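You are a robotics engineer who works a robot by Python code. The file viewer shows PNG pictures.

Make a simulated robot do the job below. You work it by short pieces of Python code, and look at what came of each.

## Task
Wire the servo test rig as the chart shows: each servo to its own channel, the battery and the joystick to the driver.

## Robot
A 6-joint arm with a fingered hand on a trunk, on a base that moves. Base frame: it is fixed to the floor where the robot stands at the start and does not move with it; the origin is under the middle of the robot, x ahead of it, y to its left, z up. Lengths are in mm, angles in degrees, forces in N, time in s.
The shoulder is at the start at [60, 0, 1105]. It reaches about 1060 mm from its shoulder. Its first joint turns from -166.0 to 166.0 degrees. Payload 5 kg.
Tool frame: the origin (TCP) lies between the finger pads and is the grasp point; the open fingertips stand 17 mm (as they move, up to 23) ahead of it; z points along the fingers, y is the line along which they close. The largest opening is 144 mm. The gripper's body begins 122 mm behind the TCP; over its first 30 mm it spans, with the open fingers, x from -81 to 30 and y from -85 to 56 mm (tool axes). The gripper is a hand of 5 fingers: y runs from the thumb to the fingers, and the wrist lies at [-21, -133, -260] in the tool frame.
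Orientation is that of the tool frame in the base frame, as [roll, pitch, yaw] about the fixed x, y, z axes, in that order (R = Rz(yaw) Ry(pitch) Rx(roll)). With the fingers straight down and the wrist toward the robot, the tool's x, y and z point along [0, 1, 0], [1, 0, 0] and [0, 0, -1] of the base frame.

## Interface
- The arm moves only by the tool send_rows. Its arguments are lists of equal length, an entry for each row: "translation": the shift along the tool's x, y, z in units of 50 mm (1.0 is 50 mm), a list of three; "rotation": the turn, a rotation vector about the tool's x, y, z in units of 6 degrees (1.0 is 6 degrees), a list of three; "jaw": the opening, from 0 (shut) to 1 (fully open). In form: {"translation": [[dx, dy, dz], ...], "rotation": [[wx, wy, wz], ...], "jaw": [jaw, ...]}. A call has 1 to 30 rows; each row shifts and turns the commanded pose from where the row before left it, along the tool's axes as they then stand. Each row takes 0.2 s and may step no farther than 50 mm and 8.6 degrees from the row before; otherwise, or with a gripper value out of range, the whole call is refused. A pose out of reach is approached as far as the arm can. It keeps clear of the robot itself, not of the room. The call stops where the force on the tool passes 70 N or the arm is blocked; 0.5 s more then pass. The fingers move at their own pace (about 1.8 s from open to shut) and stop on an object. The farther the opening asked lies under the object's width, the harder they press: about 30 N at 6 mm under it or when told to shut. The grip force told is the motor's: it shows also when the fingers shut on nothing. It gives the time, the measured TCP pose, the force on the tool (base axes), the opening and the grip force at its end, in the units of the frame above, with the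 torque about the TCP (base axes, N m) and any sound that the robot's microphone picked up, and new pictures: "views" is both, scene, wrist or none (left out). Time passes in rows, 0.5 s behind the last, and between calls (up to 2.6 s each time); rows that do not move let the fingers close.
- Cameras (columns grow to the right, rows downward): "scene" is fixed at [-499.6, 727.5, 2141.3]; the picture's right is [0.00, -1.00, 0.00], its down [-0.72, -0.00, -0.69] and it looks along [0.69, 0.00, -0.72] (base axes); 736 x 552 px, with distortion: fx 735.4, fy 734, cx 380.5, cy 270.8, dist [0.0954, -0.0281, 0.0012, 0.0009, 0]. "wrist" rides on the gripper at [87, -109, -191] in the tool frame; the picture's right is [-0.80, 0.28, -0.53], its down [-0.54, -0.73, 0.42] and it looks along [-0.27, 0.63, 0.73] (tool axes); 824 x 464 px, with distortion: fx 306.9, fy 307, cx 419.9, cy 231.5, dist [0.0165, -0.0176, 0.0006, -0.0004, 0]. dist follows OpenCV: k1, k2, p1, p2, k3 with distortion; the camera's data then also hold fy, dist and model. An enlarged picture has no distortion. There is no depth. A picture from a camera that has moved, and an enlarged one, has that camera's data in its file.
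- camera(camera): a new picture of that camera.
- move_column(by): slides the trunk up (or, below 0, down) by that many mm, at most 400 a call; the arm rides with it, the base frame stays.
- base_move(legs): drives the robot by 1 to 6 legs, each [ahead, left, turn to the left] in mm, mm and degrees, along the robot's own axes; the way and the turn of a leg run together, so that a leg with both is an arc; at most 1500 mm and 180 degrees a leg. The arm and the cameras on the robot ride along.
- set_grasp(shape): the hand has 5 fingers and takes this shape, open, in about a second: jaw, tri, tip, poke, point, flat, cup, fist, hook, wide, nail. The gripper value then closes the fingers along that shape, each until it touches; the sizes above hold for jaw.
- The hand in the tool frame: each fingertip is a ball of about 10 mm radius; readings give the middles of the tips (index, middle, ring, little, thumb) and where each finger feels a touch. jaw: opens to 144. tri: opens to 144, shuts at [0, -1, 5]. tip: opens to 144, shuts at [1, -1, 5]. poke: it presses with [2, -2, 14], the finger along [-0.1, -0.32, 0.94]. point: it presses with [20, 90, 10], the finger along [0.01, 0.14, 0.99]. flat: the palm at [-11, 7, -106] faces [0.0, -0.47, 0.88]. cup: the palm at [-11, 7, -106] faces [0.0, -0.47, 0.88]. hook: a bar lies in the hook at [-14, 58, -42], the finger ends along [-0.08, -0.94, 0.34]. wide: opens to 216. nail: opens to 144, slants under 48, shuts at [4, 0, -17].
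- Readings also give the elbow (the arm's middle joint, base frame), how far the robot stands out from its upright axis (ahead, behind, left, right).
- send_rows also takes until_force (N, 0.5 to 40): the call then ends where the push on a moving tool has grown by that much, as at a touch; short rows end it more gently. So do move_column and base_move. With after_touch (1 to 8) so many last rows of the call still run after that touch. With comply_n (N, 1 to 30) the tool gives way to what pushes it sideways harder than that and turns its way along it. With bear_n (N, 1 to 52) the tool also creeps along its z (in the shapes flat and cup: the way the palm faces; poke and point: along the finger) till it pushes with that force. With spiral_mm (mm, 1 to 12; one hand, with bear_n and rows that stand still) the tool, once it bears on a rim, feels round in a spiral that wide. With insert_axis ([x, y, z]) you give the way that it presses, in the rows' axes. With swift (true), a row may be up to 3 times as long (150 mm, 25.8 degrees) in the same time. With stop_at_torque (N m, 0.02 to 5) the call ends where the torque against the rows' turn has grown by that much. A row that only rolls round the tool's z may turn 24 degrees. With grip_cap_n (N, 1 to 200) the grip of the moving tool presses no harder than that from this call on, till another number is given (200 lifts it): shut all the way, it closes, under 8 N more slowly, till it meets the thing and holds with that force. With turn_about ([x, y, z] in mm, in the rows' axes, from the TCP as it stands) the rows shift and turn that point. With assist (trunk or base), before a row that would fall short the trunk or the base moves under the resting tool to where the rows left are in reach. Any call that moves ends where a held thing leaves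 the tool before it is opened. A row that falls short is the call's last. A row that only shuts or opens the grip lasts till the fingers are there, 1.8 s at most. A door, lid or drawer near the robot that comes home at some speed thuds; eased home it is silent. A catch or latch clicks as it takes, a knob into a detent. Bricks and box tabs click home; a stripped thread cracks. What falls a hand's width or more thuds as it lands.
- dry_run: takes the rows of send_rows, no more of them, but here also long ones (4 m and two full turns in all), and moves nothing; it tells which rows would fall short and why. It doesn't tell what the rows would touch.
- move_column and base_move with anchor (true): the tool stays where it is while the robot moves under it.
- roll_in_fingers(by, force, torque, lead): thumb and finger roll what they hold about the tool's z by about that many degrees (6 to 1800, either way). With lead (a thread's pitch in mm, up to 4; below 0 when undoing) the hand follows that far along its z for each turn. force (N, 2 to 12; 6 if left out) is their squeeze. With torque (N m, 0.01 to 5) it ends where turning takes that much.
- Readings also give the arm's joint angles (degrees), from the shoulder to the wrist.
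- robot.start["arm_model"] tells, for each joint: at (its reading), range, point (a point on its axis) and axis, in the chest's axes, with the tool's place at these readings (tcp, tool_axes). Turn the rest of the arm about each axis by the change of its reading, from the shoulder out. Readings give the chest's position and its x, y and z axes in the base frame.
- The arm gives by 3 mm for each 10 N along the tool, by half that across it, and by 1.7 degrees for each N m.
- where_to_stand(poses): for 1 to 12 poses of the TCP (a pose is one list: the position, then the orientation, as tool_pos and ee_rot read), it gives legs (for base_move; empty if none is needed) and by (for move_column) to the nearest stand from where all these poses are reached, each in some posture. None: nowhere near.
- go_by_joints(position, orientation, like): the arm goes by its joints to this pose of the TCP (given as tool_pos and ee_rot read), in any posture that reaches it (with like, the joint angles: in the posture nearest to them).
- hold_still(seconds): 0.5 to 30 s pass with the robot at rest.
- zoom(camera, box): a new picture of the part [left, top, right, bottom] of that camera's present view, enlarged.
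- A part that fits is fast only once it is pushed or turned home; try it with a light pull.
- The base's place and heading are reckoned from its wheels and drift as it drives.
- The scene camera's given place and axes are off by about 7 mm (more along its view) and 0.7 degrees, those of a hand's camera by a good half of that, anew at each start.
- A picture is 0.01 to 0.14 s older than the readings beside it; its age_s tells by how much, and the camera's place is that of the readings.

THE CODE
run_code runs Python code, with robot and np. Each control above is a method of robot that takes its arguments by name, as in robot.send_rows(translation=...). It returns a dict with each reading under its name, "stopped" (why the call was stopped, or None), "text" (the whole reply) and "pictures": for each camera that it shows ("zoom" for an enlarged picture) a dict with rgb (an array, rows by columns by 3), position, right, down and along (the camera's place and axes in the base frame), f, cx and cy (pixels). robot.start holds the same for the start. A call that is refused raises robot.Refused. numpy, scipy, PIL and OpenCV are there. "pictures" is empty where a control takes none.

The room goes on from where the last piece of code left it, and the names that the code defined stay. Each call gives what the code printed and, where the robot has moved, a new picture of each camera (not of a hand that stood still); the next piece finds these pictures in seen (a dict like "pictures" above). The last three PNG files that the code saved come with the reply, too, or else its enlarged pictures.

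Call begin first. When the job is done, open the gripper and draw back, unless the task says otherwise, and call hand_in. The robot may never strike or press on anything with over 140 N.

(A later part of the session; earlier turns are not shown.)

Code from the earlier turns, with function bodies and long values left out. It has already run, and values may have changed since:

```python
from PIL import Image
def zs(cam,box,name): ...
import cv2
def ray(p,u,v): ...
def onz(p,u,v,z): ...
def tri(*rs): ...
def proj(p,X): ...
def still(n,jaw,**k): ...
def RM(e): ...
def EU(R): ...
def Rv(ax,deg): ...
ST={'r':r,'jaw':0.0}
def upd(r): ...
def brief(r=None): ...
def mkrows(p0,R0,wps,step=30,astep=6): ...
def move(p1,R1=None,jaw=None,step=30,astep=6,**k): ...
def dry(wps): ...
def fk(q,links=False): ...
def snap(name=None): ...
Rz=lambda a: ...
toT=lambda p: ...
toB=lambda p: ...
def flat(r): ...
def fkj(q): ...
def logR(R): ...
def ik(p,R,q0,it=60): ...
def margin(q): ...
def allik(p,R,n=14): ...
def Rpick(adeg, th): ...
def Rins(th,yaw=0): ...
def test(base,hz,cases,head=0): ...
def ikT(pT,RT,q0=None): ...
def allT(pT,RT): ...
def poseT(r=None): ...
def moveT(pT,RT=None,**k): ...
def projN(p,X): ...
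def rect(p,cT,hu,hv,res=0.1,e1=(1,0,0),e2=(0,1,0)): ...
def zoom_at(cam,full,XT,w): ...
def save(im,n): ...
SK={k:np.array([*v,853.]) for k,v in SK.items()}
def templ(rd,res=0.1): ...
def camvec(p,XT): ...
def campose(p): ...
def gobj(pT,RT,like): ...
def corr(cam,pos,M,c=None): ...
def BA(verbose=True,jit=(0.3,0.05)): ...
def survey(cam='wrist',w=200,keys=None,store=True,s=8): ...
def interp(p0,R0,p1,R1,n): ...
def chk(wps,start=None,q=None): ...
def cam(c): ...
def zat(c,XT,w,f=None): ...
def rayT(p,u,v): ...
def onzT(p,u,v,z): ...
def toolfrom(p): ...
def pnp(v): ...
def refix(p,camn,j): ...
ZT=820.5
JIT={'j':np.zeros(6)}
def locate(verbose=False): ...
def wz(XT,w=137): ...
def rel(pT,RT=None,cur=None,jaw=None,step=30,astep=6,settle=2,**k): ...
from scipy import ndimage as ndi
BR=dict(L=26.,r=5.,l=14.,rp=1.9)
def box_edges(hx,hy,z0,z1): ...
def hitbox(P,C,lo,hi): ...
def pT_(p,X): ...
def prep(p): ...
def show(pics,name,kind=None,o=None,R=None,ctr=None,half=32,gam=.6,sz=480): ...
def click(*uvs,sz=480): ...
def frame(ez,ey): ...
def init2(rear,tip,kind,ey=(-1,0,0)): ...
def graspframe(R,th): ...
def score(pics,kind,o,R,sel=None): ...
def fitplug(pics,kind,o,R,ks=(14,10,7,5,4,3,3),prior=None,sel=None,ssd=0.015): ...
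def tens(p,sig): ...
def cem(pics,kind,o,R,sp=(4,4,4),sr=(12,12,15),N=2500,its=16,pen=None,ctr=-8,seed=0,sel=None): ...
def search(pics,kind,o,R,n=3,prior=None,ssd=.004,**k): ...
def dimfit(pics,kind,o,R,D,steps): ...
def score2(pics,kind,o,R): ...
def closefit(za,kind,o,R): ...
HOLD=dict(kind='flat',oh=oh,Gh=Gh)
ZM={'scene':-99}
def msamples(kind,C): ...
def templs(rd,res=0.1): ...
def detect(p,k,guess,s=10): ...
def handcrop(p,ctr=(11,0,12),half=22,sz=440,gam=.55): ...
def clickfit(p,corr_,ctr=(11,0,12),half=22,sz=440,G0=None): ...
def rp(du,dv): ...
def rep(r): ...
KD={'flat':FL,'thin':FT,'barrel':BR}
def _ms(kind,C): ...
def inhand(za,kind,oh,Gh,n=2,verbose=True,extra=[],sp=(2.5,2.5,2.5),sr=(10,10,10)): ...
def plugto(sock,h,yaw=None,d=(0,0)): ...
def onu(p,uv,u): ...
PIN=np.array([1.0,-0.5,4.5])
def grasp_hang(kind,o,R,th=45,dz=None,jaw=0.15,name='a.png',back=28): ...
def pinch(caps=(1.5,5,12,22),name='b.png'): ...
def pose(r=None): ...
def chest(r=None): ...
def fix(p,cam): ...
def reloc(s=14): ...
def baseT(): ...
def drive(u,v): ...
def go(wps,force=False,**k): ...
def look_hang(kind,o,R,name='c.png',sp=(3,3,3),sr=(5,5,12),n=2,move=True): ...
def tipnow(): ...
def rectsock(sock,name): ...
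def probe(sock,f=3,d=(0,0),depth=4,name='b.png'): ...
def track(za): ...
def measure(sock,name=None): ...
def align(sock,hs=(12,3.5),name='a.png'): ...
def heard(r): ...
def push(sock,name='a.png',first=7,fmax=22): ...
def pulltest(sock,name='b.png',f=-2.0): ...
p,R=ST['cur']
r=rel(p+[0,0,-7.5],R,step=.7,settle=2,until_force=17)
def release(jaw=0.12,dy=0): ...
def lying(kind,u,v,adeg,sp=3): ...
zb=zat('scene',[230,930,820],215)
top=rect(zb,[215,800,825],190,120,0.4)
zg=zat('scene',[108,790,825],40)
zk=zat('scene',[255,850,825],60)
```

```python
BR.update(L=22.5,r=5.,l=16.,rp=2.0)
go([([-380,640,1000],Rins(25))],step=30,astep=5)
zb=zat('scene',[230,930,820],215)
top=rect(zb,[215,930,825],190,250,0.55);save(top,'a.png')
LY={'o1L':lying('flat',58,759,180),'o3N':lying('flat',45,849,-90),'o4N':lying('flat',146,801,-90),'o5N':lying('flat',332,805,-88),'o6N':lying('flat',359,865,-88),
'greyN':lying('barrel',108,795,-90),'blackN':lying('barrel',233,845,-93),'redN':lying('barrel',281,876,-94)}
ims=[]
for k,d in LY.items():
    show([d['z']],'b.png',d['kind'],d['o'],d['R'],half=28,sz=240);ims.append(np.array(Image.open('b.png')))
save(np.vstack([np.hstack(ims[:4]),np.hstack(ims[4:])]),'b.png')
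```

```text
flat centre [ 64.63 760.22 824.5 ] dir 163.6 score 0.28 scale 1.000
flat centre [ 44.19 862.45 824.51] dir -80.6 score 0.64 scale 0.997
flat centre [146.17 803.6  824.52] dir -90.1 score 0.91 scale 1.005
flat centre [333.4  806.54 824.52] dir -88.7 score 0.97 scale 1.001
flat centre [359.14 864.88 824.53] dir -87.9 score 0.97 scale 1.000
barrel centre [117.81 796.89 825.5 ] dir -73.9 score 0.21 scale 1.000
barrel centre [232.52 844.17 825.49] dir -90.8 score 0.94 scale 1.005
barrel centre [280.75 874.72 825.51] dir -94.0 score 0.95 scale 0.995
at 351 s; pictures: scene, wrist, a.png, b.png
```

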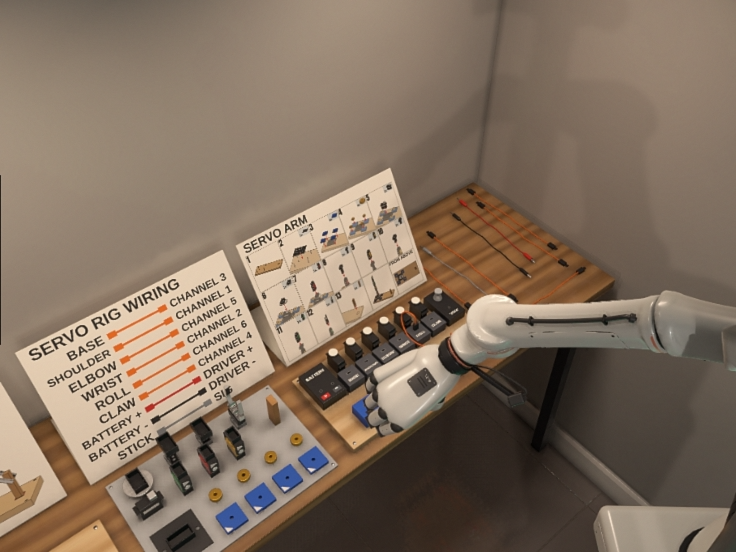

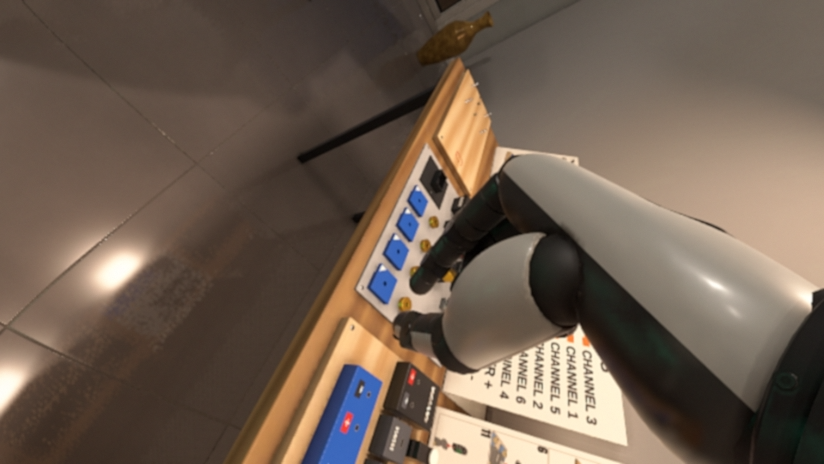

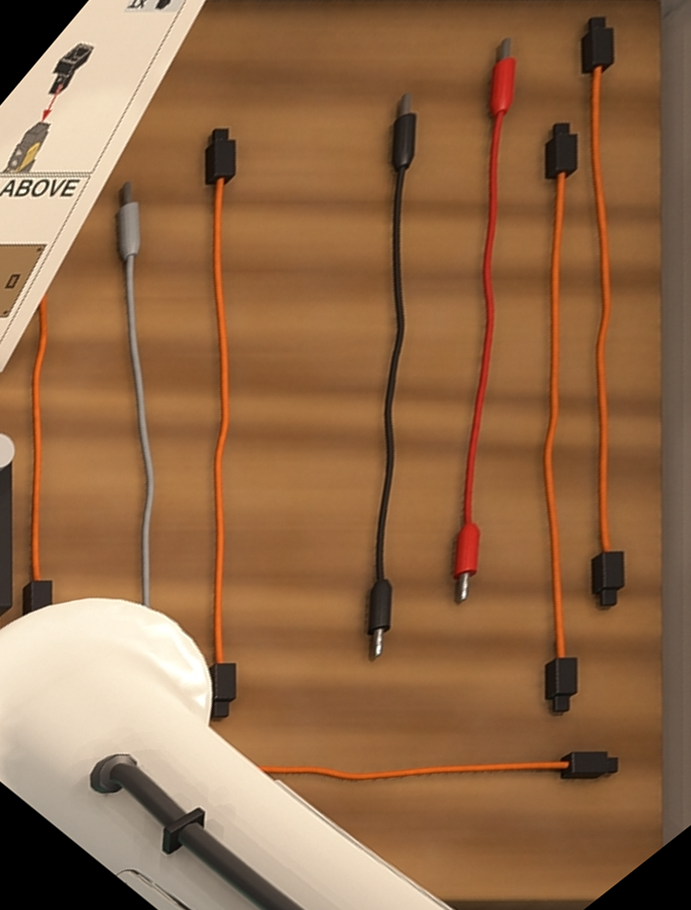

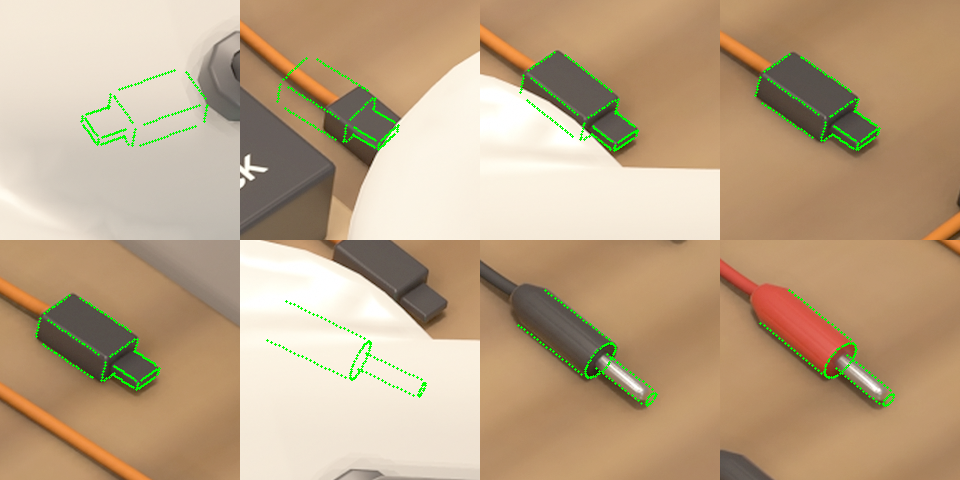

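```python
go([([-150,660,1020],Rins(25))],step=30,astep=5)
upd(robot.set_grasp(shape='nail'));upd(still(2,0.14));ST['jaw']=0.14
Rg=Rpick(180,90)
wps=[([20,720,1000],Rins(15,-45)),([120,760,930],Rpick(180,70))]
print(chk(wps),chk(wps+[([62,760,880],Rg),([62,760,816],Rg)]))
go(wps,step=30,astep=5);locate(True)
LY['o1L']=lying('flat',58,759,180);LY['o3N']=lying('flat',45,849,-90);LY['greyN']=lying('barrel',108,795,-90)
d=LY['o1L'];za=wz(d['o'],137);show([za,d['z']],'a.png','flat',d['o'],d['R'],half=28,sz=300)
```

```text
{'ok': True, 'margin': 36, 'jump': 4, 'err': np.float64(0.0), 'umax': 229, 'q6min': 47, 'q': array([  -7.,   39.,    0.,   83., -115.,  -53.,  134.])} {'ok': True, 'margin': 32, 'jump': 8, 'err': np.float64(0.0001), 'umax': 229, 'q6min': 16, 'q': array([ -19.,   39.,    0.,   99., -115.,  -16.,  107.])}
locate 14 [119.08 758.37 929.33] reading [120.46 759.78 930.9 ]
flat centre [ 58.87 760.48 824.53] dir -180.0 score 0.99 scale 1.002
flat centre [ 45.24 848.89 824.51] dir -90.1 score 0.97 scale 1.003
barrel centre [107.34 795.19 825.52] dir -88.4 score 0.95 scale 1.002
at 363 s; pictures: scene, wrist, a.png
```

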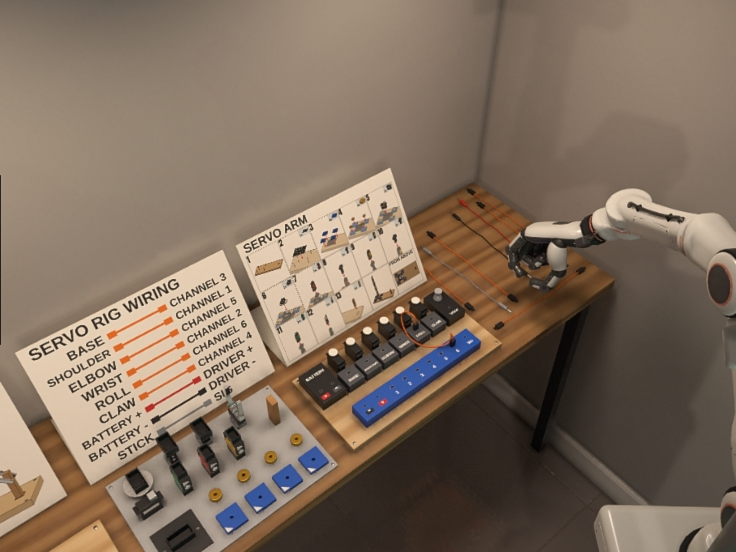

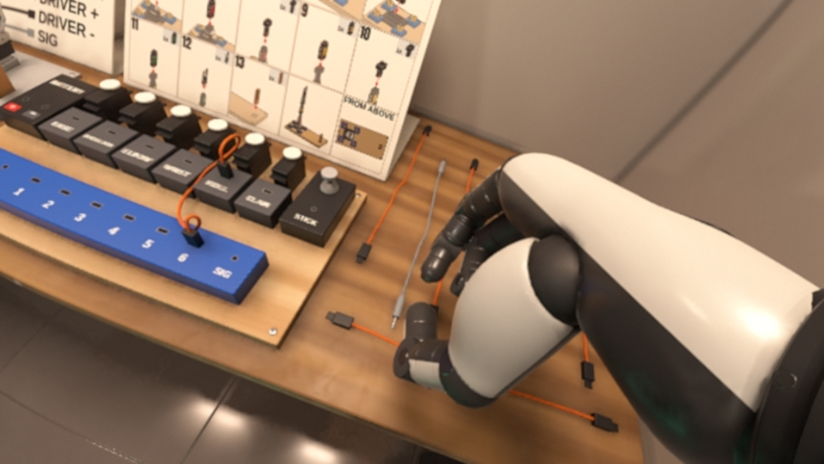

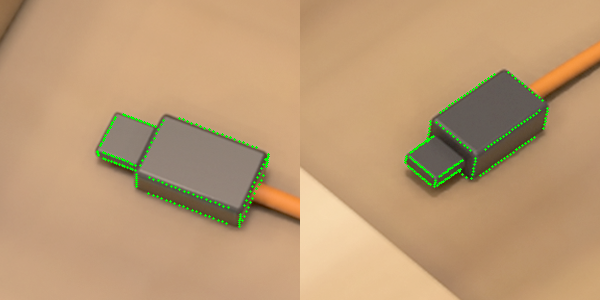

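```python
def nail_pick(d,Rg,jaw=0.135,name='a.png',off=(0,0),lift=40):
    pc=np.r_[d['c'][:2]+off,ZT+12.5];pg=pc-Rg@np.array([2.5,-0.3,-17.0])
    go([(pg+[0,0,55],Rg)],jaw=jaw,step=20,astep=4);locate(True)
    go([(pg+[0,0,10],Rg)],step=8,until_force=3);locate(True)
    r=rel(pg+[0,0,-4],Rg,step=1.5,settle=0,until_force=3.0);rep(r);p,R=locate(True)
    if p[2]>pg[2]+4.5: show([wz(pc)],name,ctr=pc,half=45);raise RuntimeError('touched high')
    ST['jaw']=0
    r=upd(still(6,0,grip_cap_n=5,bear_n=3));rep(r);ST['cur']=None
    p,R=poseT();r=rel(p+[0,0,lift],R,step=8,until_force=4);rep(r)
    p,R=poseT();JIT['j']=np.zeros(6);show([wz(p+R@[0,0,-9])],name,ctr=p+R@[0,0,-9],half=35,sz=400)
    tc=r.get('touch')
    if not(tc and tc[0] and tc[4]): raise RuntimeError('not held')
    upd(still(1,0,grip_cap_n=8))
nail_pick(LY['o1L'],Rpick(180,90))
```

```text
locate 8 [ 61.77 761.33 872.07] reading [ 62.98 763.3  871.7 ]
locate 6 [ 60.68 759.19 825.4 ] reading [ 62.21 760.31 825.2 ]
STOP stopped in row 10: the force on the tool changed by as much as was asked; the commanded pose now lies on the row's line, as far along as the tool got
{'contact_force': [-0.2, 0.4, 1.4], 'touch': [[8.8, 13.5, -6.2], None, None, None, None], 'width': 20.1, 'gripper_force': 0.0} [] stopped in row 10: the force on the tool changed by as much as was asked; the commanded pose now lies on the row's line, as far along as the tool got
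locate 5 [ 61.21 762.21 814.73] reading [ 62.73 763.63 814.7 ]
{'contact_force': [1.2, 1.3, 3.5], 'touch': [[5.8, 4.9, -11.0], None, None, None, [2.5, -6.7, -14.0]], 'width': 7.3, 'gripper_force': 5.0} [] None
{'contact_force': [0.0, 0.7, 0.2], 'touch': [[-0.1, 4.7, -8.5], None, None, None, [-1.0, -7.6, -8.0]], 'width': 6.3, 'gripper_force': 5.1} [] None
at 375 s; pictures: scene, wrist, a.png
```

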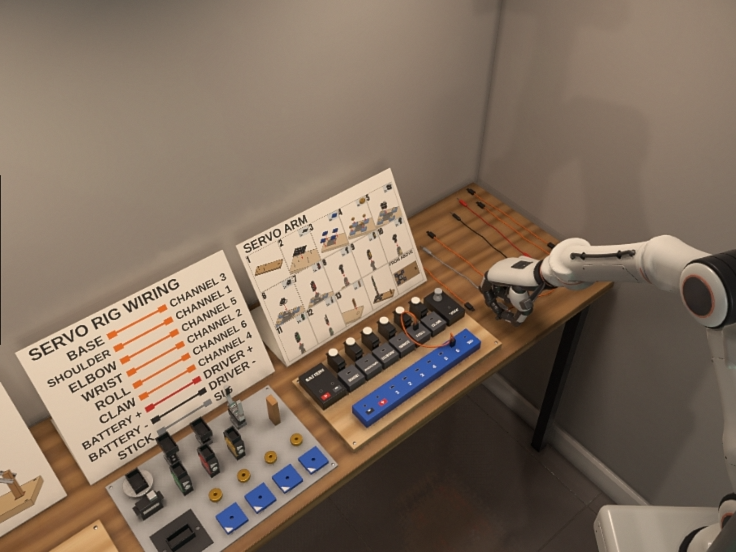

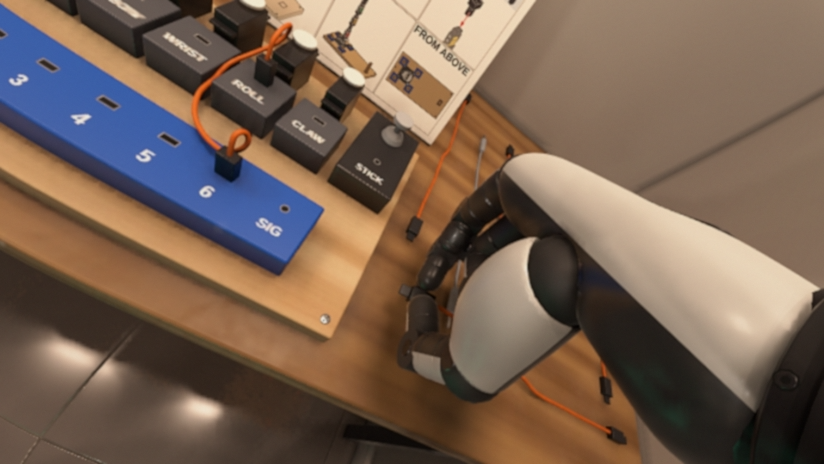

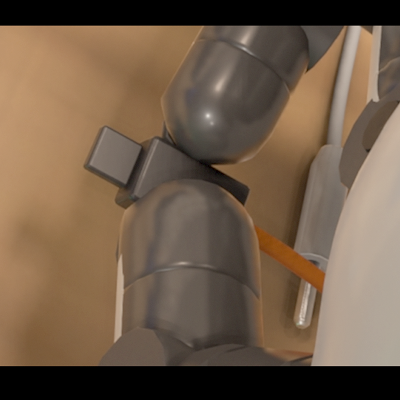

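```python
print(go([([100,760,930],Rpick(180,65)),([135,755,1040],Rpick(185,70)),([150,750,1130],Rins(8,-50)),([110,730,1170],Rins(20,-15)),([35,700,1170],Rins(25))],step=12,astep=3,settle=0));rep(ST['r'])
drive(0,170);reloc();rep(ST['r'])
print(go([([185,935,1135],Rins(30))],step=12,astep=3));upd(robot.hold_still(seconds=1))
save(zat('scene',[185,935,990],170)['rgb'],'a.png')
```

```text
{'ok': True, 'margin': 25, 'jump': 6, 'err': np.float64(0.0), 'umax': 255, 'q6min': 25, 'q': array([ -11.,   21.,    0.,   76., -104., -102.,   80.])}
{'contact_force': [0.7, 0.1, -0.7], 'touch': [[-1.0, 4.9, -6.8], None, None, None, [-1.0, -6.7, -7.5]], 'width': 5.5, 'gripper_force': 8.6} [] None
base [  1.74 169.62] None
16 offset [3.18 0.26] sd [0.21 0.2 ]
reloc [-3.36  2.71 -0.11] inliers 16 of 16
{'contact_force': [0.3, 0.0, -0.4], 'touch': [[-1.3, 4.1, -7.7], None, None, None, [-1.3, -6.9, -7.8]], 'width': 5.5, 'gripper_force': 7.8} [] None
{'ok': True, 'margin': 52, 'jump': 5, 'err': np.float64(0.0), 'umax': 318, 'q6min': 98, 'q': array([ -15.,   40.,    0.,   54., -104.,  -98.,   80.])}
at 399 s; pictures: scene, wrist, a.png
```

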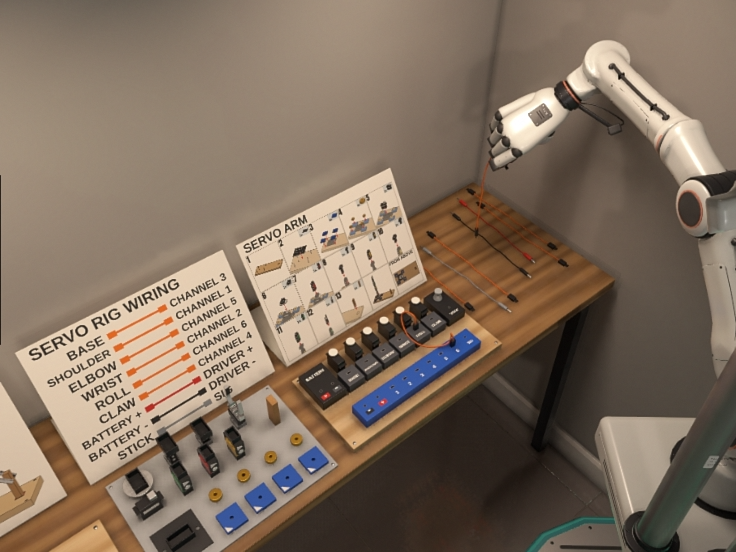

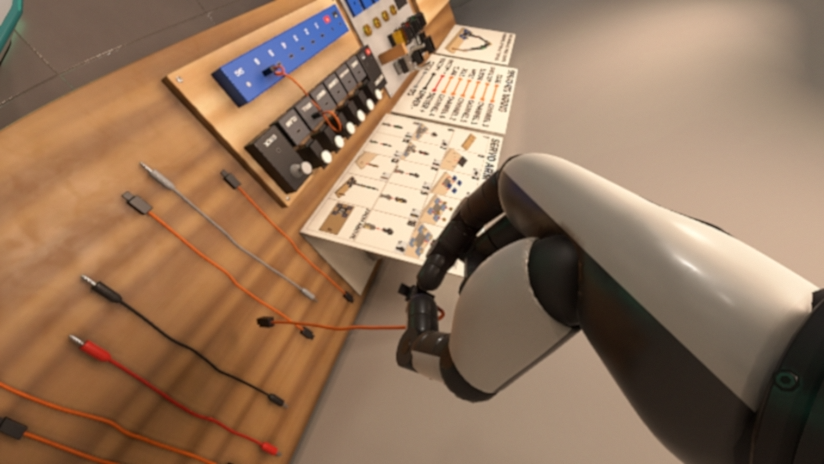

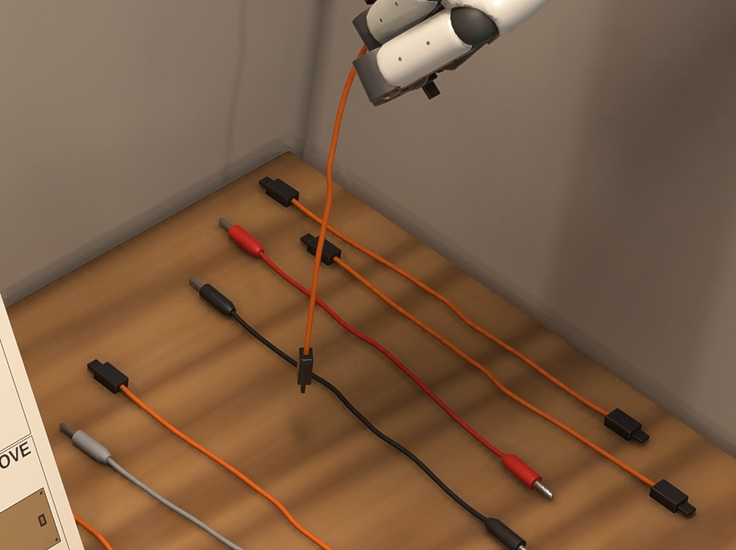

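```python
def hang_over(u):
    go([([u,660,820],Rins(50)),([u,668,780],Rins(65))],step=8,astep=3,settle=0,until_force=6);upd(still(2,0));rep(ST['r'])
    ST['jaw']=0.2;upd(still(4,0.2))
    go([([u,625,785],Rins(55))],step=8,astep=3)
    upd(robot.set_grasp(shape='tip'));upd(still(3,0.15));ST['jaw']=0.15
wps=[([185,925,1105],Rins(30)),([185,850,1070],Rins(30)),([185,770,1010],Rins(30)),([185,700,930],Rins(30)),([185,660,870],Rins(35))]
go(wps,step=12,astep=3,settle=0);rep(ST['r'])
hang_over(185)
o,R,s=look_hang('flat',np.array([185,659,772.]),frame([0,0,-1],[-1,0,0]),sp=(5,4,4),sr=(6,6,20),n=3)
```

```text
{'contact_force': [0.1, -0.1, 0.0], 'touch': [[-1.4, 5.8, -6.2], None, None, None, [0.0, -7.3, -7.9]], 'width': 5.1, 'gripper_force': 8.3} [] None
{'contact_force': [0.3, -0.1, -0.4], 'touch': [[-0.5, 5.0, -6.9], None, None, None, [-2.2, -6.9, -7.1]], 'width': 5.3, 'gripper_force': 7.8} [] None
hang [186.67 659.77 772.95] score 0.98 each [0.99, 0.98] axis [ 0.   -0.04 -1.  ] yaw 8.9
at 424 s; pictures: scene, wrist, c.png
```

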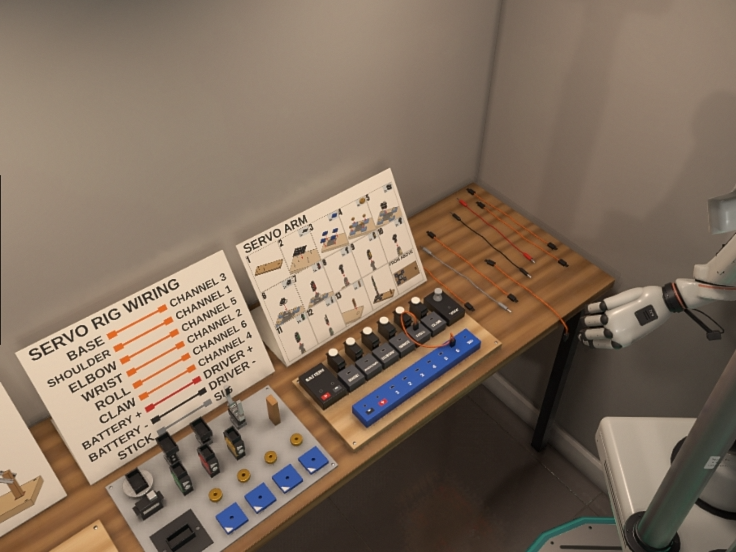

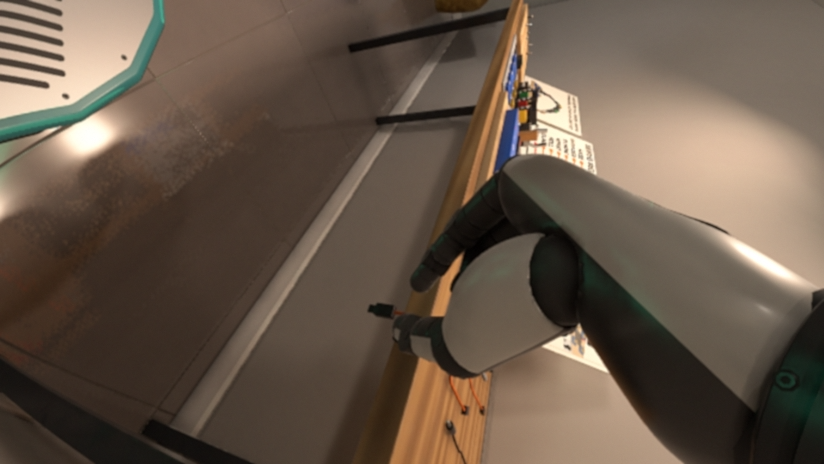

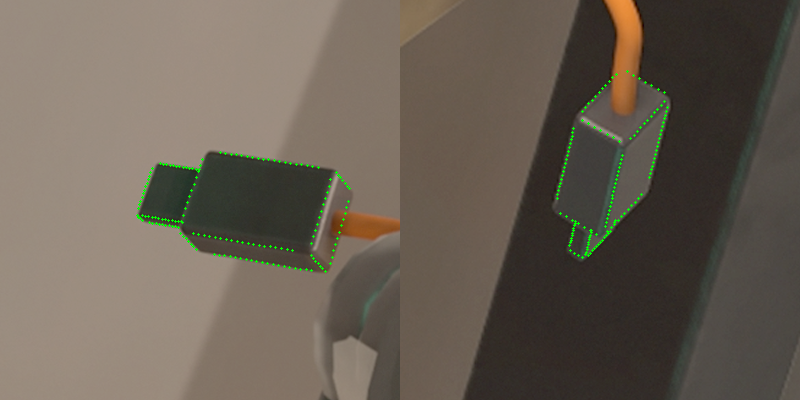

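```python
grasp_hang('flat',o,R,th=42);pinch();HOLD['yaw']=0
def lift_lead(u):
    wps=[([u,645,840],Rins(40)),([u,690,930],Rins(30)),([u,770,1040],Rins(25)),([u,830,1130],Rins(25)),([u-30,780,1165],Rins(25))]
    go(wps,step=14,astep=3,settle=0);rep(ST['r'])
if ST['score']>.88 and abs(HOLD['Gh'][1,2])<.25:
    lift_lead(185)
```

```text
NOT MOVED {'ok': False, 'margin': 19, 'jump': 5, 'err': np.float64(0.0), 'umax': 347, 'q6min': 71, 'q': array([  8.,  35.,   0., 123., -99., -71., -11.])} every row is in reach
fingertips at the last pose, as now bent (base frame): [[593.0, 265.0, 787.0], [588.0, 221.0, 852.0], [599.0, 226.0, 875.0], [603.0, 229.0, 892.0], [625.0, 237.0, 789.0]]
Traceback (most recent call last):
  File "code75", line 1, in <module>
    grasp_hang('flat',o,R,th=42);pinch();HOLD['yaw']=0
    ~~~~~~~~~~^^^^^^^^^^^^^^^^^^
  File "code59", line 7, in grasp_hang
    go([(pg+back*R[:,0],Rg)],jaw=jaw,step=15,astep=4)
    ~~^^^^^^^^^^^^^^^^^^^^^^^^^^^^^^^^^^^^^^^^^^^^^^^
  File "code61", line 5, in go
    if not((c['ok'] and 'every row' in t) or force): print('NOT MOVED',c,t[:300]);raise RuntimeError('path check')
                                                                                  ^^^^^^^^^^^^^^^^^^^^^^^^^^^^^^^^
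RuntimeError: path check
at 424 s; pictures: scene, wrist
```

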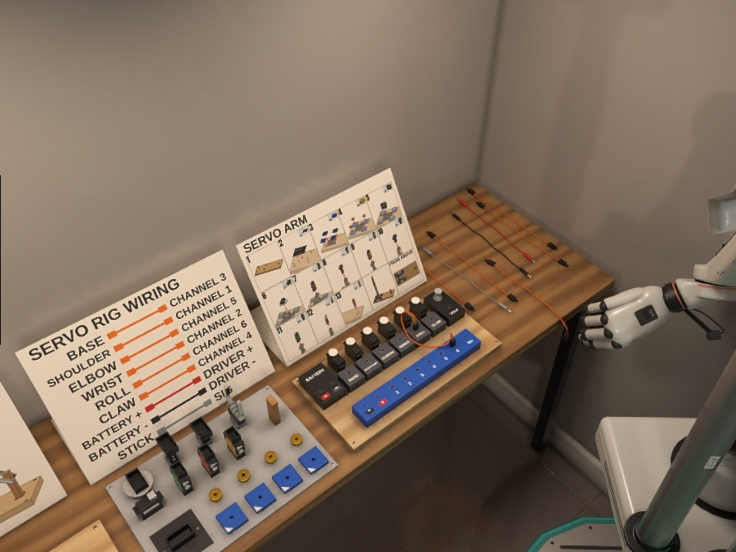

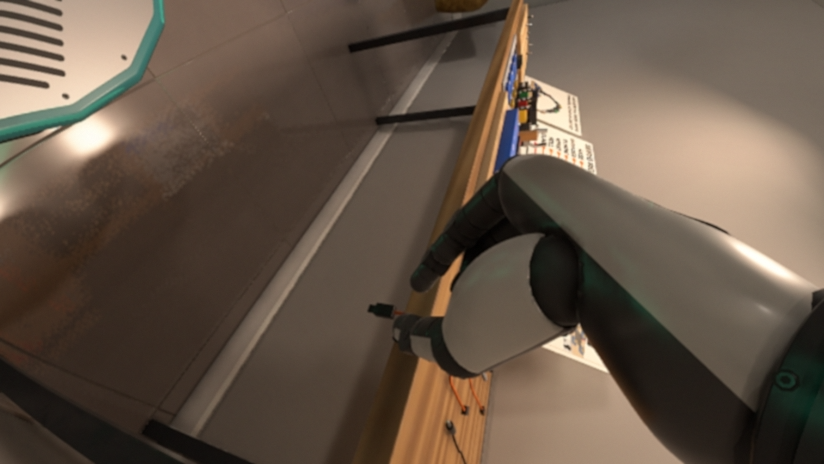

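```python
def grasp_hang(kind,o,R,th=45,dz=None,jaw=0.15,name='a.png',back=28,dyaw=0):
    dz=dz or KD[kind]['L']-4.5
    Rg,G=graspframe(Rz(dyaw)@R,th);pg=o-dz*R[:,2]-Rg@PIN
    go([(pg+back*(Rz(dyaw)@R[:,0]),Rg)],jaw=jaw,step=15,astep=4)
    go([(pg,Rg)],step=5,settle=3,until_force=3)
    JIT['j']=np.zeros(6);za=wz(o,137);pt,Rt=toolfrom(za)
    o2,R2,s=closefit(za,kind,o,R);d=R2.T@(pt+Rt@PIN-o2);print('pinch point in plug frame',d,'score %.2f scale %.3f'%(s,ST['S']))
    show([za],name,kind,o2,R2,half=25,sz=400)
    if s<0.8 or np.linalg.norm(d-[0,0,-dz])>5: raise RuntimeError('check the plug')
    rel(o2-dz*R2[:,2]-Rt@PIN,Rt,cur=(pt,Rt),settle=3)
    HOLD.update(kind=kind,oh=PIN+dz*G[:,2],Gh=G)
def lift_lead(u):
    wps=[([u,645,840],Rins(40)),([u,690,930],Rins(30)),([u,770,1040],Rins(25)),([u,830,1130],Rins(25)),([u-30,780,1165],Rins(25))]
    go(wps,step=14,astep=3,settle=0);rep(ST['r'])
grasp_hang('flat',o,R,th=42,dyaw=-4);pinch();HOLD['yaw']=0
if ST['score']>.88 and abs(HOLD['Gh'][1,2])<.25:
    lift_lead(185)
```

```text
pinch point in plug frame [  1.49  -0.69 -14.31] score 0.95 scale 1.002
1.5 10.1 1.9 [[1.0, 6.2, 6.9], None, None, None, [-0.2, -6.7, 4.8]]
5 9.1 4.6 [[0.5, 5.9, 5.5], None, None, None, [0.7, -6.0, 4.3]]
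12 9.6 12.6 [[1.6, 6.4, 4.6], None, None, None, [0.8, -6.7, 3.3]]
22 8.7 21.9 [[2.7, 6.9, 5.7], None, None, None, [1.7, -5.3, 4.6]]
score 0.94 scale 1.001 shoulder [10.57 -1.92 15.01] axis [ 0.65 -0.2   0.73] theta 41.6 ey [0.27 0.96 0.02] pinch in plug [  0.27   0.11 -13.21]
{'contact_force': [-0.5, 0.2, -0.3], 'touch': [[2.5, 5.9, 4.5], None, None, None, [2.4, -6.7, 3.1]], 'width': 9.3, 'gripper_force': 21.7} [] None
at 443 s; pictures: scene, wrist, a.png, b.png
```

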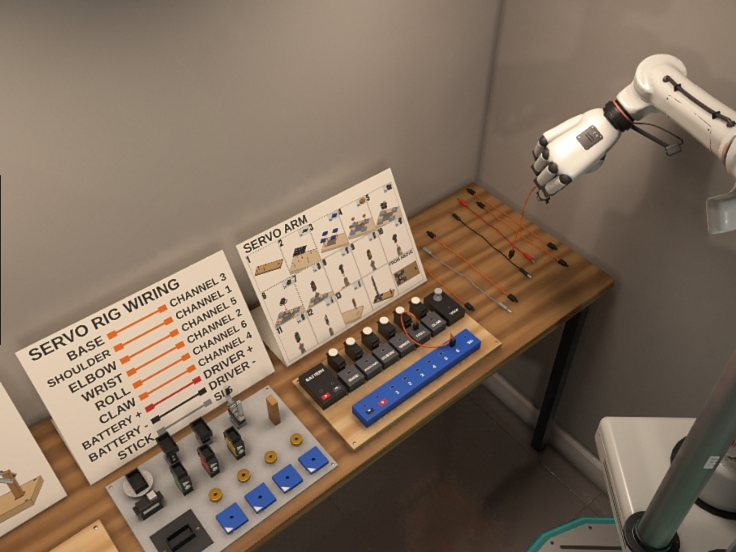

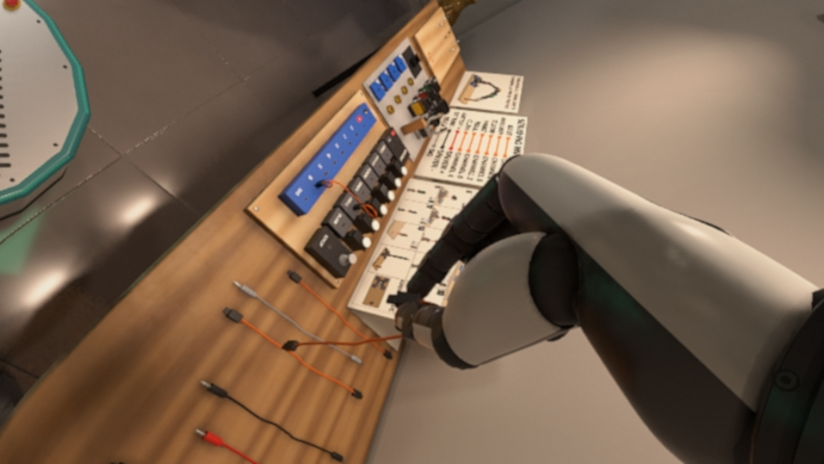

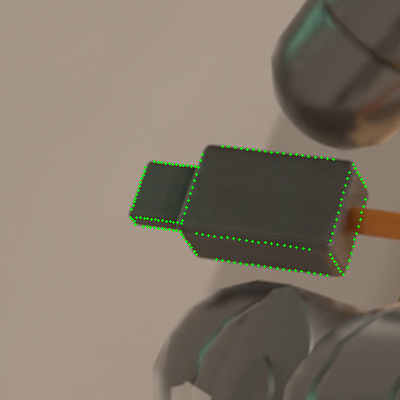

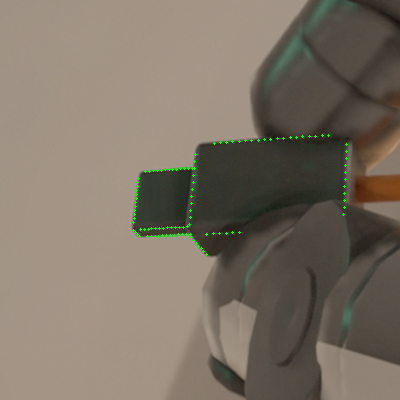

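```python
def refit(name=None,n=2,two=True):
    p,R=locate();o=p+R@HOLD['oh'];za=wz(o,137)
    oh,Gh,o1,R1=inhand(za,HOLD['kind'],HOLD['oh'],HOLD['Gh'],sp=(1,1,1),sr=(4,4,4),n=n)
    turn=np.degrees(np.linalg.norm(logR(Gh@HOLD['Gh'].T)));print('  turned %.1f since last'%turn)
    if name: ZM['held']=True;show([za],name,HOLD['kind'],o1,R1,half=25,sz=360);ZM['held']=False
    if ST['score']<.85 or turn>12: raise RuntimeError('check the held plug')
    HOLD.update(oh=oh,Gh=Gh)
def to_driver(sock,du=-30):
    u=SK[sock][0]+du
    go([([u+40,600,1160],Rins(20)),([u,600,1150],Rins(20)),([u,600,1020],Rins(15))],step=16,astep=3,settle=0);upd(still(3,0,grip_cap_n=30))
    refit('c.png')
    pt,Rt=plugto(sock,30)
    go([([u,615,955],Rins(20)),([u,680,940],Rins(30)),(pt+[du*.55,-20,6],Rt),(pt,Rt)],step=10,astep=3,settle=0,until_force=4);upd(still(2,0))
    measure(sock)
drive(-150,50);reloc()
to_driver('5')
save(zat('scene',[-140,740,860],110)['rgb'],'b.png')
align('5')
```

```text
base [-151.07   50.42] None
16 offset [-0.9  0.8] sd [0.24 0.35]
reloc [ 1.81 -0.56  0.19] inliers 16 of 16
score 0.97 scale 0.998 shoulder [11.27 -0.02 15.92] axis [ 0.68 -0.01  0.73] theta 42.9 ey [ 0.04  1.   -0.02] pinch in plug [ -0.21  -0.11 -15.37]
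  turned 14.0 since last
Traceback (most recent call last):
  File "code77", line 16, in <module>
    to_driver('5')
    ~~~~~~~~~^^^^^
  File "code77", line 11, in to_driver
    refit('c.png')
    ~~~~~^^^^^^^^^
  File "code77", line 6, in refit
    if ST['score']<.85 or turn>12: raise RuntimeError('check the held plug')
                                   ^^^^^^^^^^^^^^^^^^^^^^^^^^^^^^^^^^^^^^^^^
RuntimeError: check the held plug
at 456 s; pictures: scene, wrist, c.png
```

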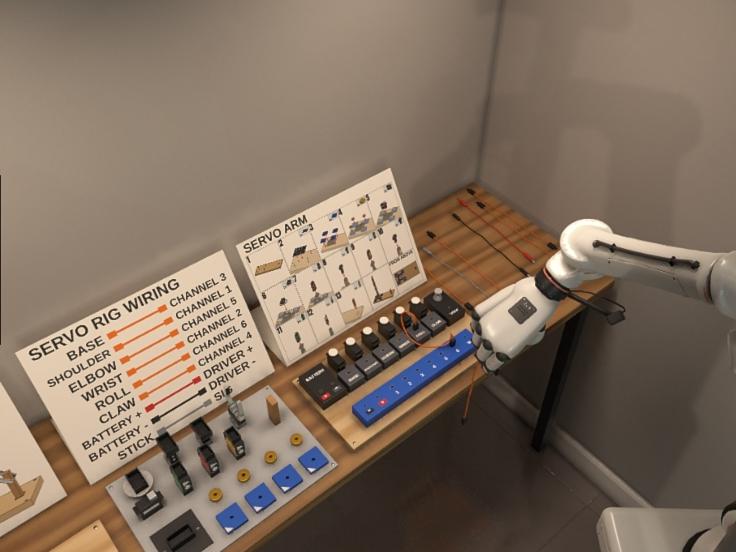

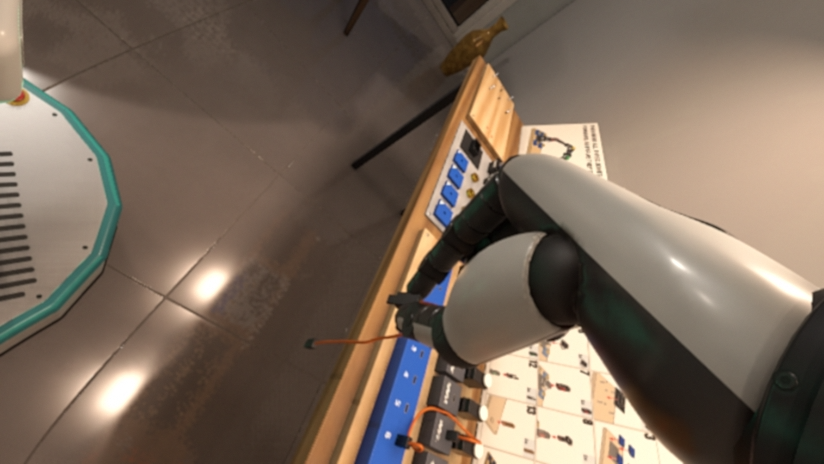

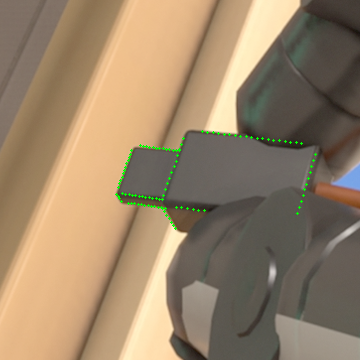

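```python
def refit(name=None,n=2,maxturn=20):
    p,R=locate();o=p+R@HOLD['oh'];za=wz(o,137)
    oh,Gh,o1,R1=inhand(za,HOLD['kind'],HOLD['oh'],HOLD['Gh'],sp=(1,1,1),sr=(5,5,5),n=n)
    turn=np.degrees(np.linalg.norm(logR(Gh@HOLD['Gh'].T)));print('  turned %.1f since last'%turn)
    if name: ZM['held']=True;show([za],name,HOLD['kind'],o1,R1,half=25,sz=360);ZM['held']=False
    if ST['score']<.88 or turn>maxturn: raise RuntimeError('check the held plug')
    HOLD.update(oh=oh,Gh=Gh)
def to_driver1(sock,du=-30):
    u=SK[sock][0]+du
    go([([u+40,600,1160],Rins(20)),([u,600,1150],Rins(20)),([u,600,1020],Rins(15))],step=16,astep=3,settle=0);upd(still(3,0,grip_cap_n=30))
def to_driver2(sock,du=-30):
    u=SK[sock][0]+du;refit()
    pt,Rt=plugto(sock,30)
    go([([u,615,955],Rins(20)),([u,680,940],Rins(30)),(pt+[du*.55,-20,6],Rt),(pt,Rt)],step=10,astep=3,settle=0,until_force=4);upd(still(2,0))
    refit('c.png')
    save(zat('scene',SK[sock]+[-10,-20,0],110)['rgb'][::2,::2],'b.png')
to_driver2('5');align('5')
```

```text
score 0.97 scale 0.999 shoulder [11.27 -0.04 15.89] axis [ 0.68 -0.01  0.73] theta 42.9 ey [ 0.04  1.   -0.02] pinch in plug [ -0.22  -0.09 -15.35]
  turned 14.1 since last
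score 0.97 scale 0.997 shoulder [11.14 -0.43 15.3 ] axis [ 0.67 -0.03  0.74] theta 42.2 ey [ 0.1   0.99 -0.05] pinch in plug [ -0.56  -0.28 -14.83]
  turned 3.8 since last
  track score 0.97 shift [0.23 0.19 0.02] turn 0.4
  n 13 tip-socket [-0.61  0.52 11.47] axis [ 0.    0.01 -1.  ] twist 0.2
  track score 0.96 shift [0.04 0.09 0.02] turn 0.4
  n 13 tip-socket [-0.12 -0.93  3.62] axis [-0.01  0.   -1.  ] twist -0.2
at 471 s; pictures: scene, wrist, c.png, b.png, a.png
```

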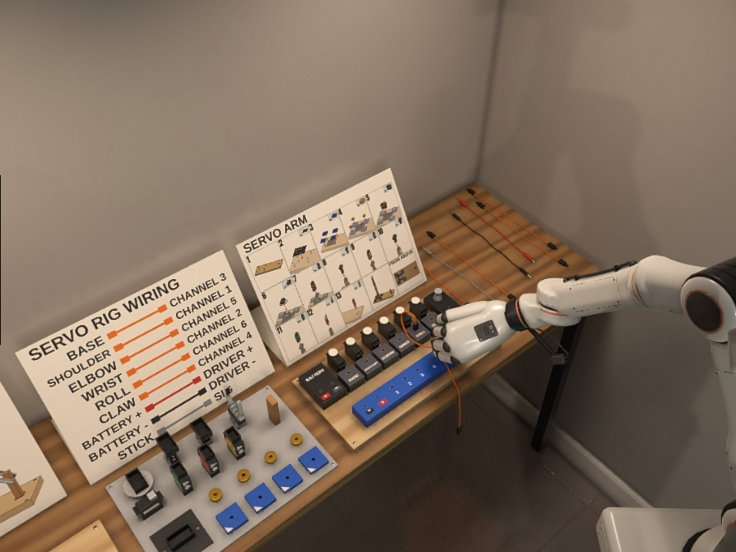

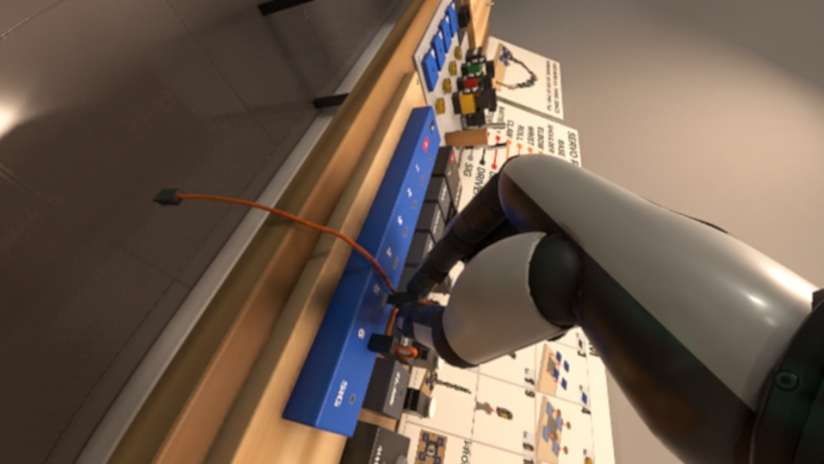

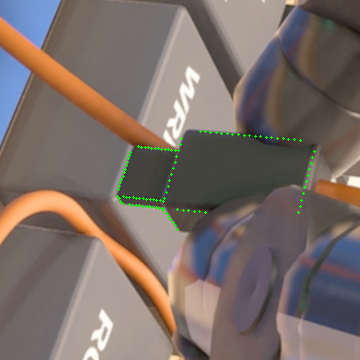

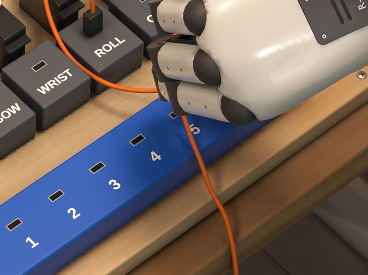

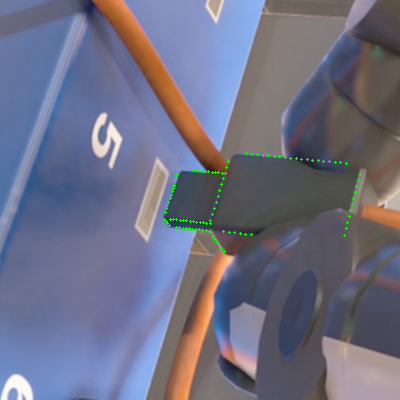

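```python
def seat(sock,name='b.png',extra=2.5):
    p,R=ST['cur'];r=rel(p+[0,0,-extra],R,step=.7,settle=1,until_force=10);print('seat',r['contact_force'],r.get('touch'))
    if not ST.get('cur'): ST['cur']=poseT()
    pulltest(sock,name,f=-1.0)
def insert(sock,**k):
    probe(sock,name='a.png')
    if tipnow()[2]-SK[sock][2]>-1.3: raise RuntimeError('not in the hole')
    if not push(sock,name='b.png',**k): raise RuntimeError('no snap')
    seat(sock,'c.png')
insert('5')
```

```text
{'contact_force': [0.1, 0.9, 2.7], 'touch': [[0.3, 5.1, 4.6], None, None, None, [0.9, -6.5, 3.9]], 'width': 7.6, 'gripper_force': 30.8} [] None
tip by hand pose [ 0.24  0.06 -1.7 ] 12
push 7 [-0.5, -0.1, 9.3] [] [[1.1, 6.5, 5.5], None, None, None, [-0.3, -5.8, 3.8]]
push 9 [-0.2, 1.5, 10.6] [] [[1.4, 5.2, 4.8], None, None, None, [0.3, -5.5, 4.1]]
push 11 [-1.3, -0.1, 8.9] ['heard: snap'] [[0.8, 5.8, 4.9], None, None, None, [0.5, -4.8, 4.1]]
tip by hand pose [ -0.92   1.05 -10.14]
seat [0.2, -0.5, 14.3] [[0.3, 6.3, 4.5], None, None, None, [-0.9, -4.7, 4.8]]
pull: up 8.0 [0.44, 0.14, -2.46] []
at 486 s; pictures: scene, wrist, a.png, b.png, c.png
```

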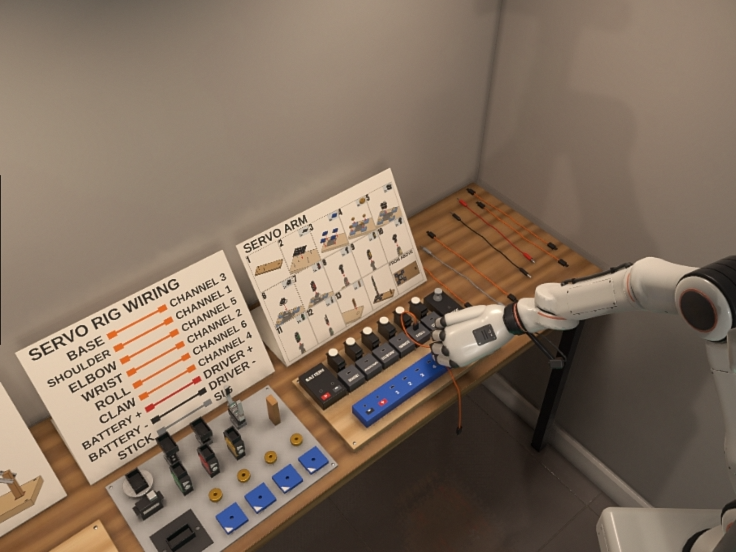

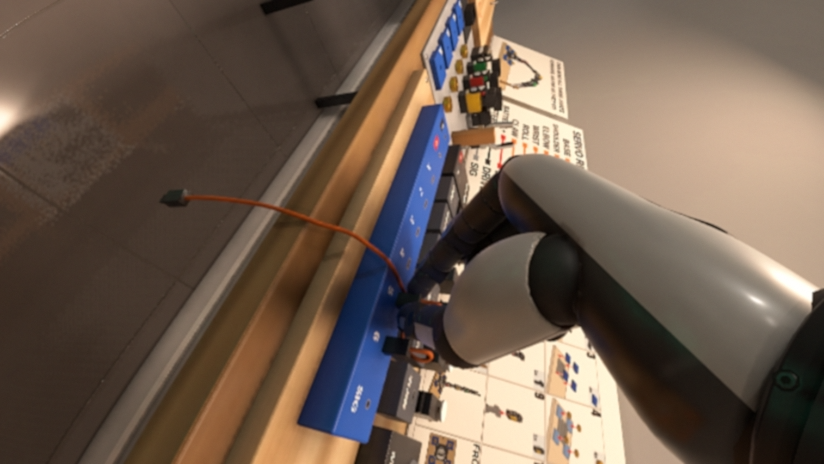

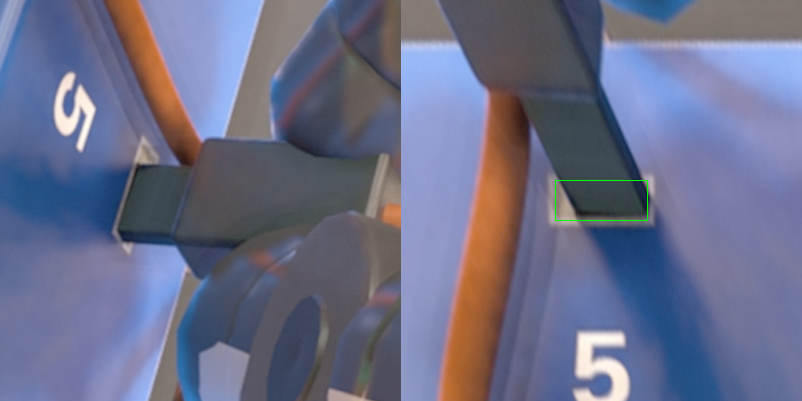

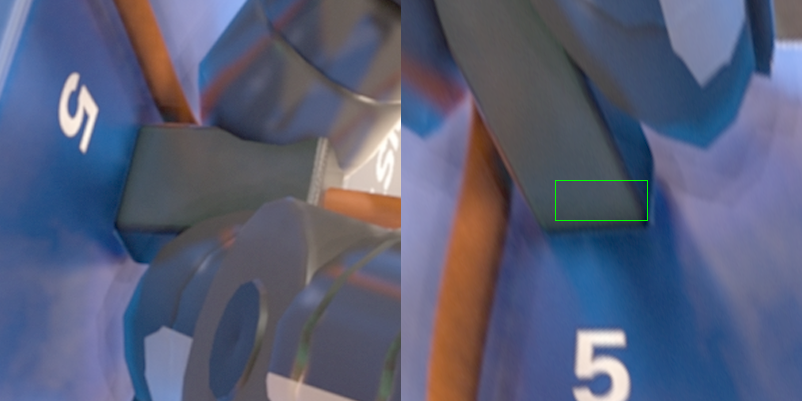

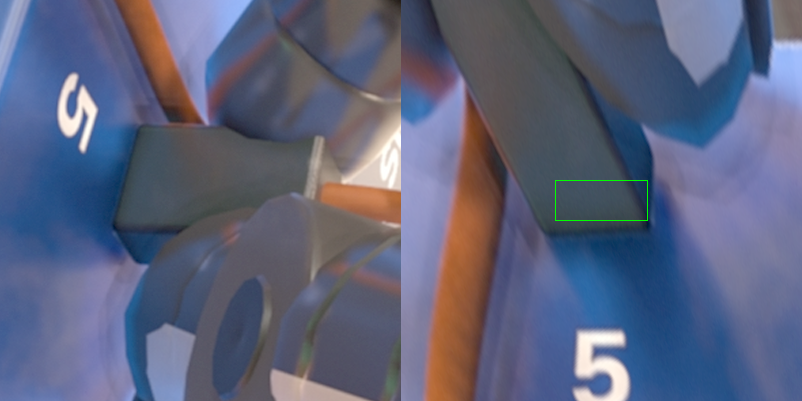

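```python
release(jaw=0.115,dy=1.5)
def colmask(rgb,col):
    r,g,b=[rgb[...,i].astype(float)+1 for i in range(3)]
    if col=='orange': return (r>90)&(g/r<.52)&(g/r>.22)&(b/r<.25)
    if col=='red': return (r>70)&(g/r<.3)&(b/r<.3)
def cord_end(p,col,box):
    # lowest point of the cord colour, inside the picture of a 3-D box
    m=colmask(p['rgb'],col);(u0,u1),(v0,v1),(z0,z1)=box
    cs=pT_(p,np.array([[u,v,z] for u in(u0,u1) for v in(v0,v1) for z in(z0,z1)],float))
    roi=np.zeros(m.shape,np.uint8);cv2.fillConvexPoly(roi,cv2.convexHull(cs.astype(np.int32)),1)
    m=ndi.binary_opening(m&(roi>0),iterations=1);c=np.mean(box,1);d=pT_(p,c-[0,0,10])[0]-pT_(p,c)[0];d/=np.linalg.norm(d)
    ys,xs=np.nonzero(m);t=xs*d[0]+ys*d[1];k=t>t.max()-4
    return xs[k].mean(),ys[k].mean()
def find_hang(u0,col='orange',name='c.png'):
    box=((u0-45,u0+45),(645,685),(670,780))
    go([([u0+20,600,900],Rins(30))],step=25,astep=5,settle=0,jaw=0.15)
    go([([u0+25,600,790],Rins(40))],step=20,astep=5);upd(robot.hold_still(seconds=1));JIT['j']=np.zeros(6)
    c=np.mean(box,1);za=wz(c,300);zb=zat('scene',c,110)
    a,e=tri(rayT(za,*cord_end(za,col,box)),rayT(zb,*cord_end(zb,col,box)));print('cord end',a,e)
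    if max(e)>2.5: show([za,zb],name,ctr=c,half=80);raise RuntimeError('cord end unsure')
    go([(a+[8,-48,30],Rins(42))],step=20,astep=4);upd(robot.hold_still(seconds=.5))
    za=wz(a-[0,0,12],137);zb=zat('scene',a-[0,0,12],60);ZM['held']=False;best=None
    for yw in (0,45,90,135):
        o,R,s=search([za,zb],'flat',a-[0,0,19.5],Rz(yw)@frame([0,0,-1],[-1,0,0]),sp=(2,2,2),sr=(4,4,16),n=1,N=1500)
        if best is None or s>best[2]: best=(o,R,s)
    o,R,s=best;ST['cur']=toolfrom(za)
    yw=np.degrees(np.arctan2(-R[1,1],-R[0,1]));k=int(np.floor((yw+35)/90));R=R@Rz(90*k);kind='thin' if k%2 else 'flat'
    print('hang',kind,o,'score %.2f'%s,'axis',R[:,2],'yaw %.1f'%np.degrees(np.arctan2(-R[1,1],-R[0,1])))
    show([za,zb],name,kind,o,R,half=28,sz=360)
    return kind,o,R,s
save(zat('scene',[-140,770,860],110)['rgb'][::2,::2],'a.png')
kind,o,R,s=find_hang(-155)
```

```text
{'contact_force': [-0.4, 0.5, 0.0], 'touch': [None, None, None, None, [1.2, -6.8, 2.8]], 'width': 18.3, 'gripper_force': 0.0} [] None
cord end [-151.03  664.74  715.87] [0.46, 0.46]
hang flat [-151.09  664.58  695.9 ] score 0.92 axis [-0.    0.01 -1.  ] yaw 9.0
at 501 s; pictures: scene, wrist, a.png, c.png
```

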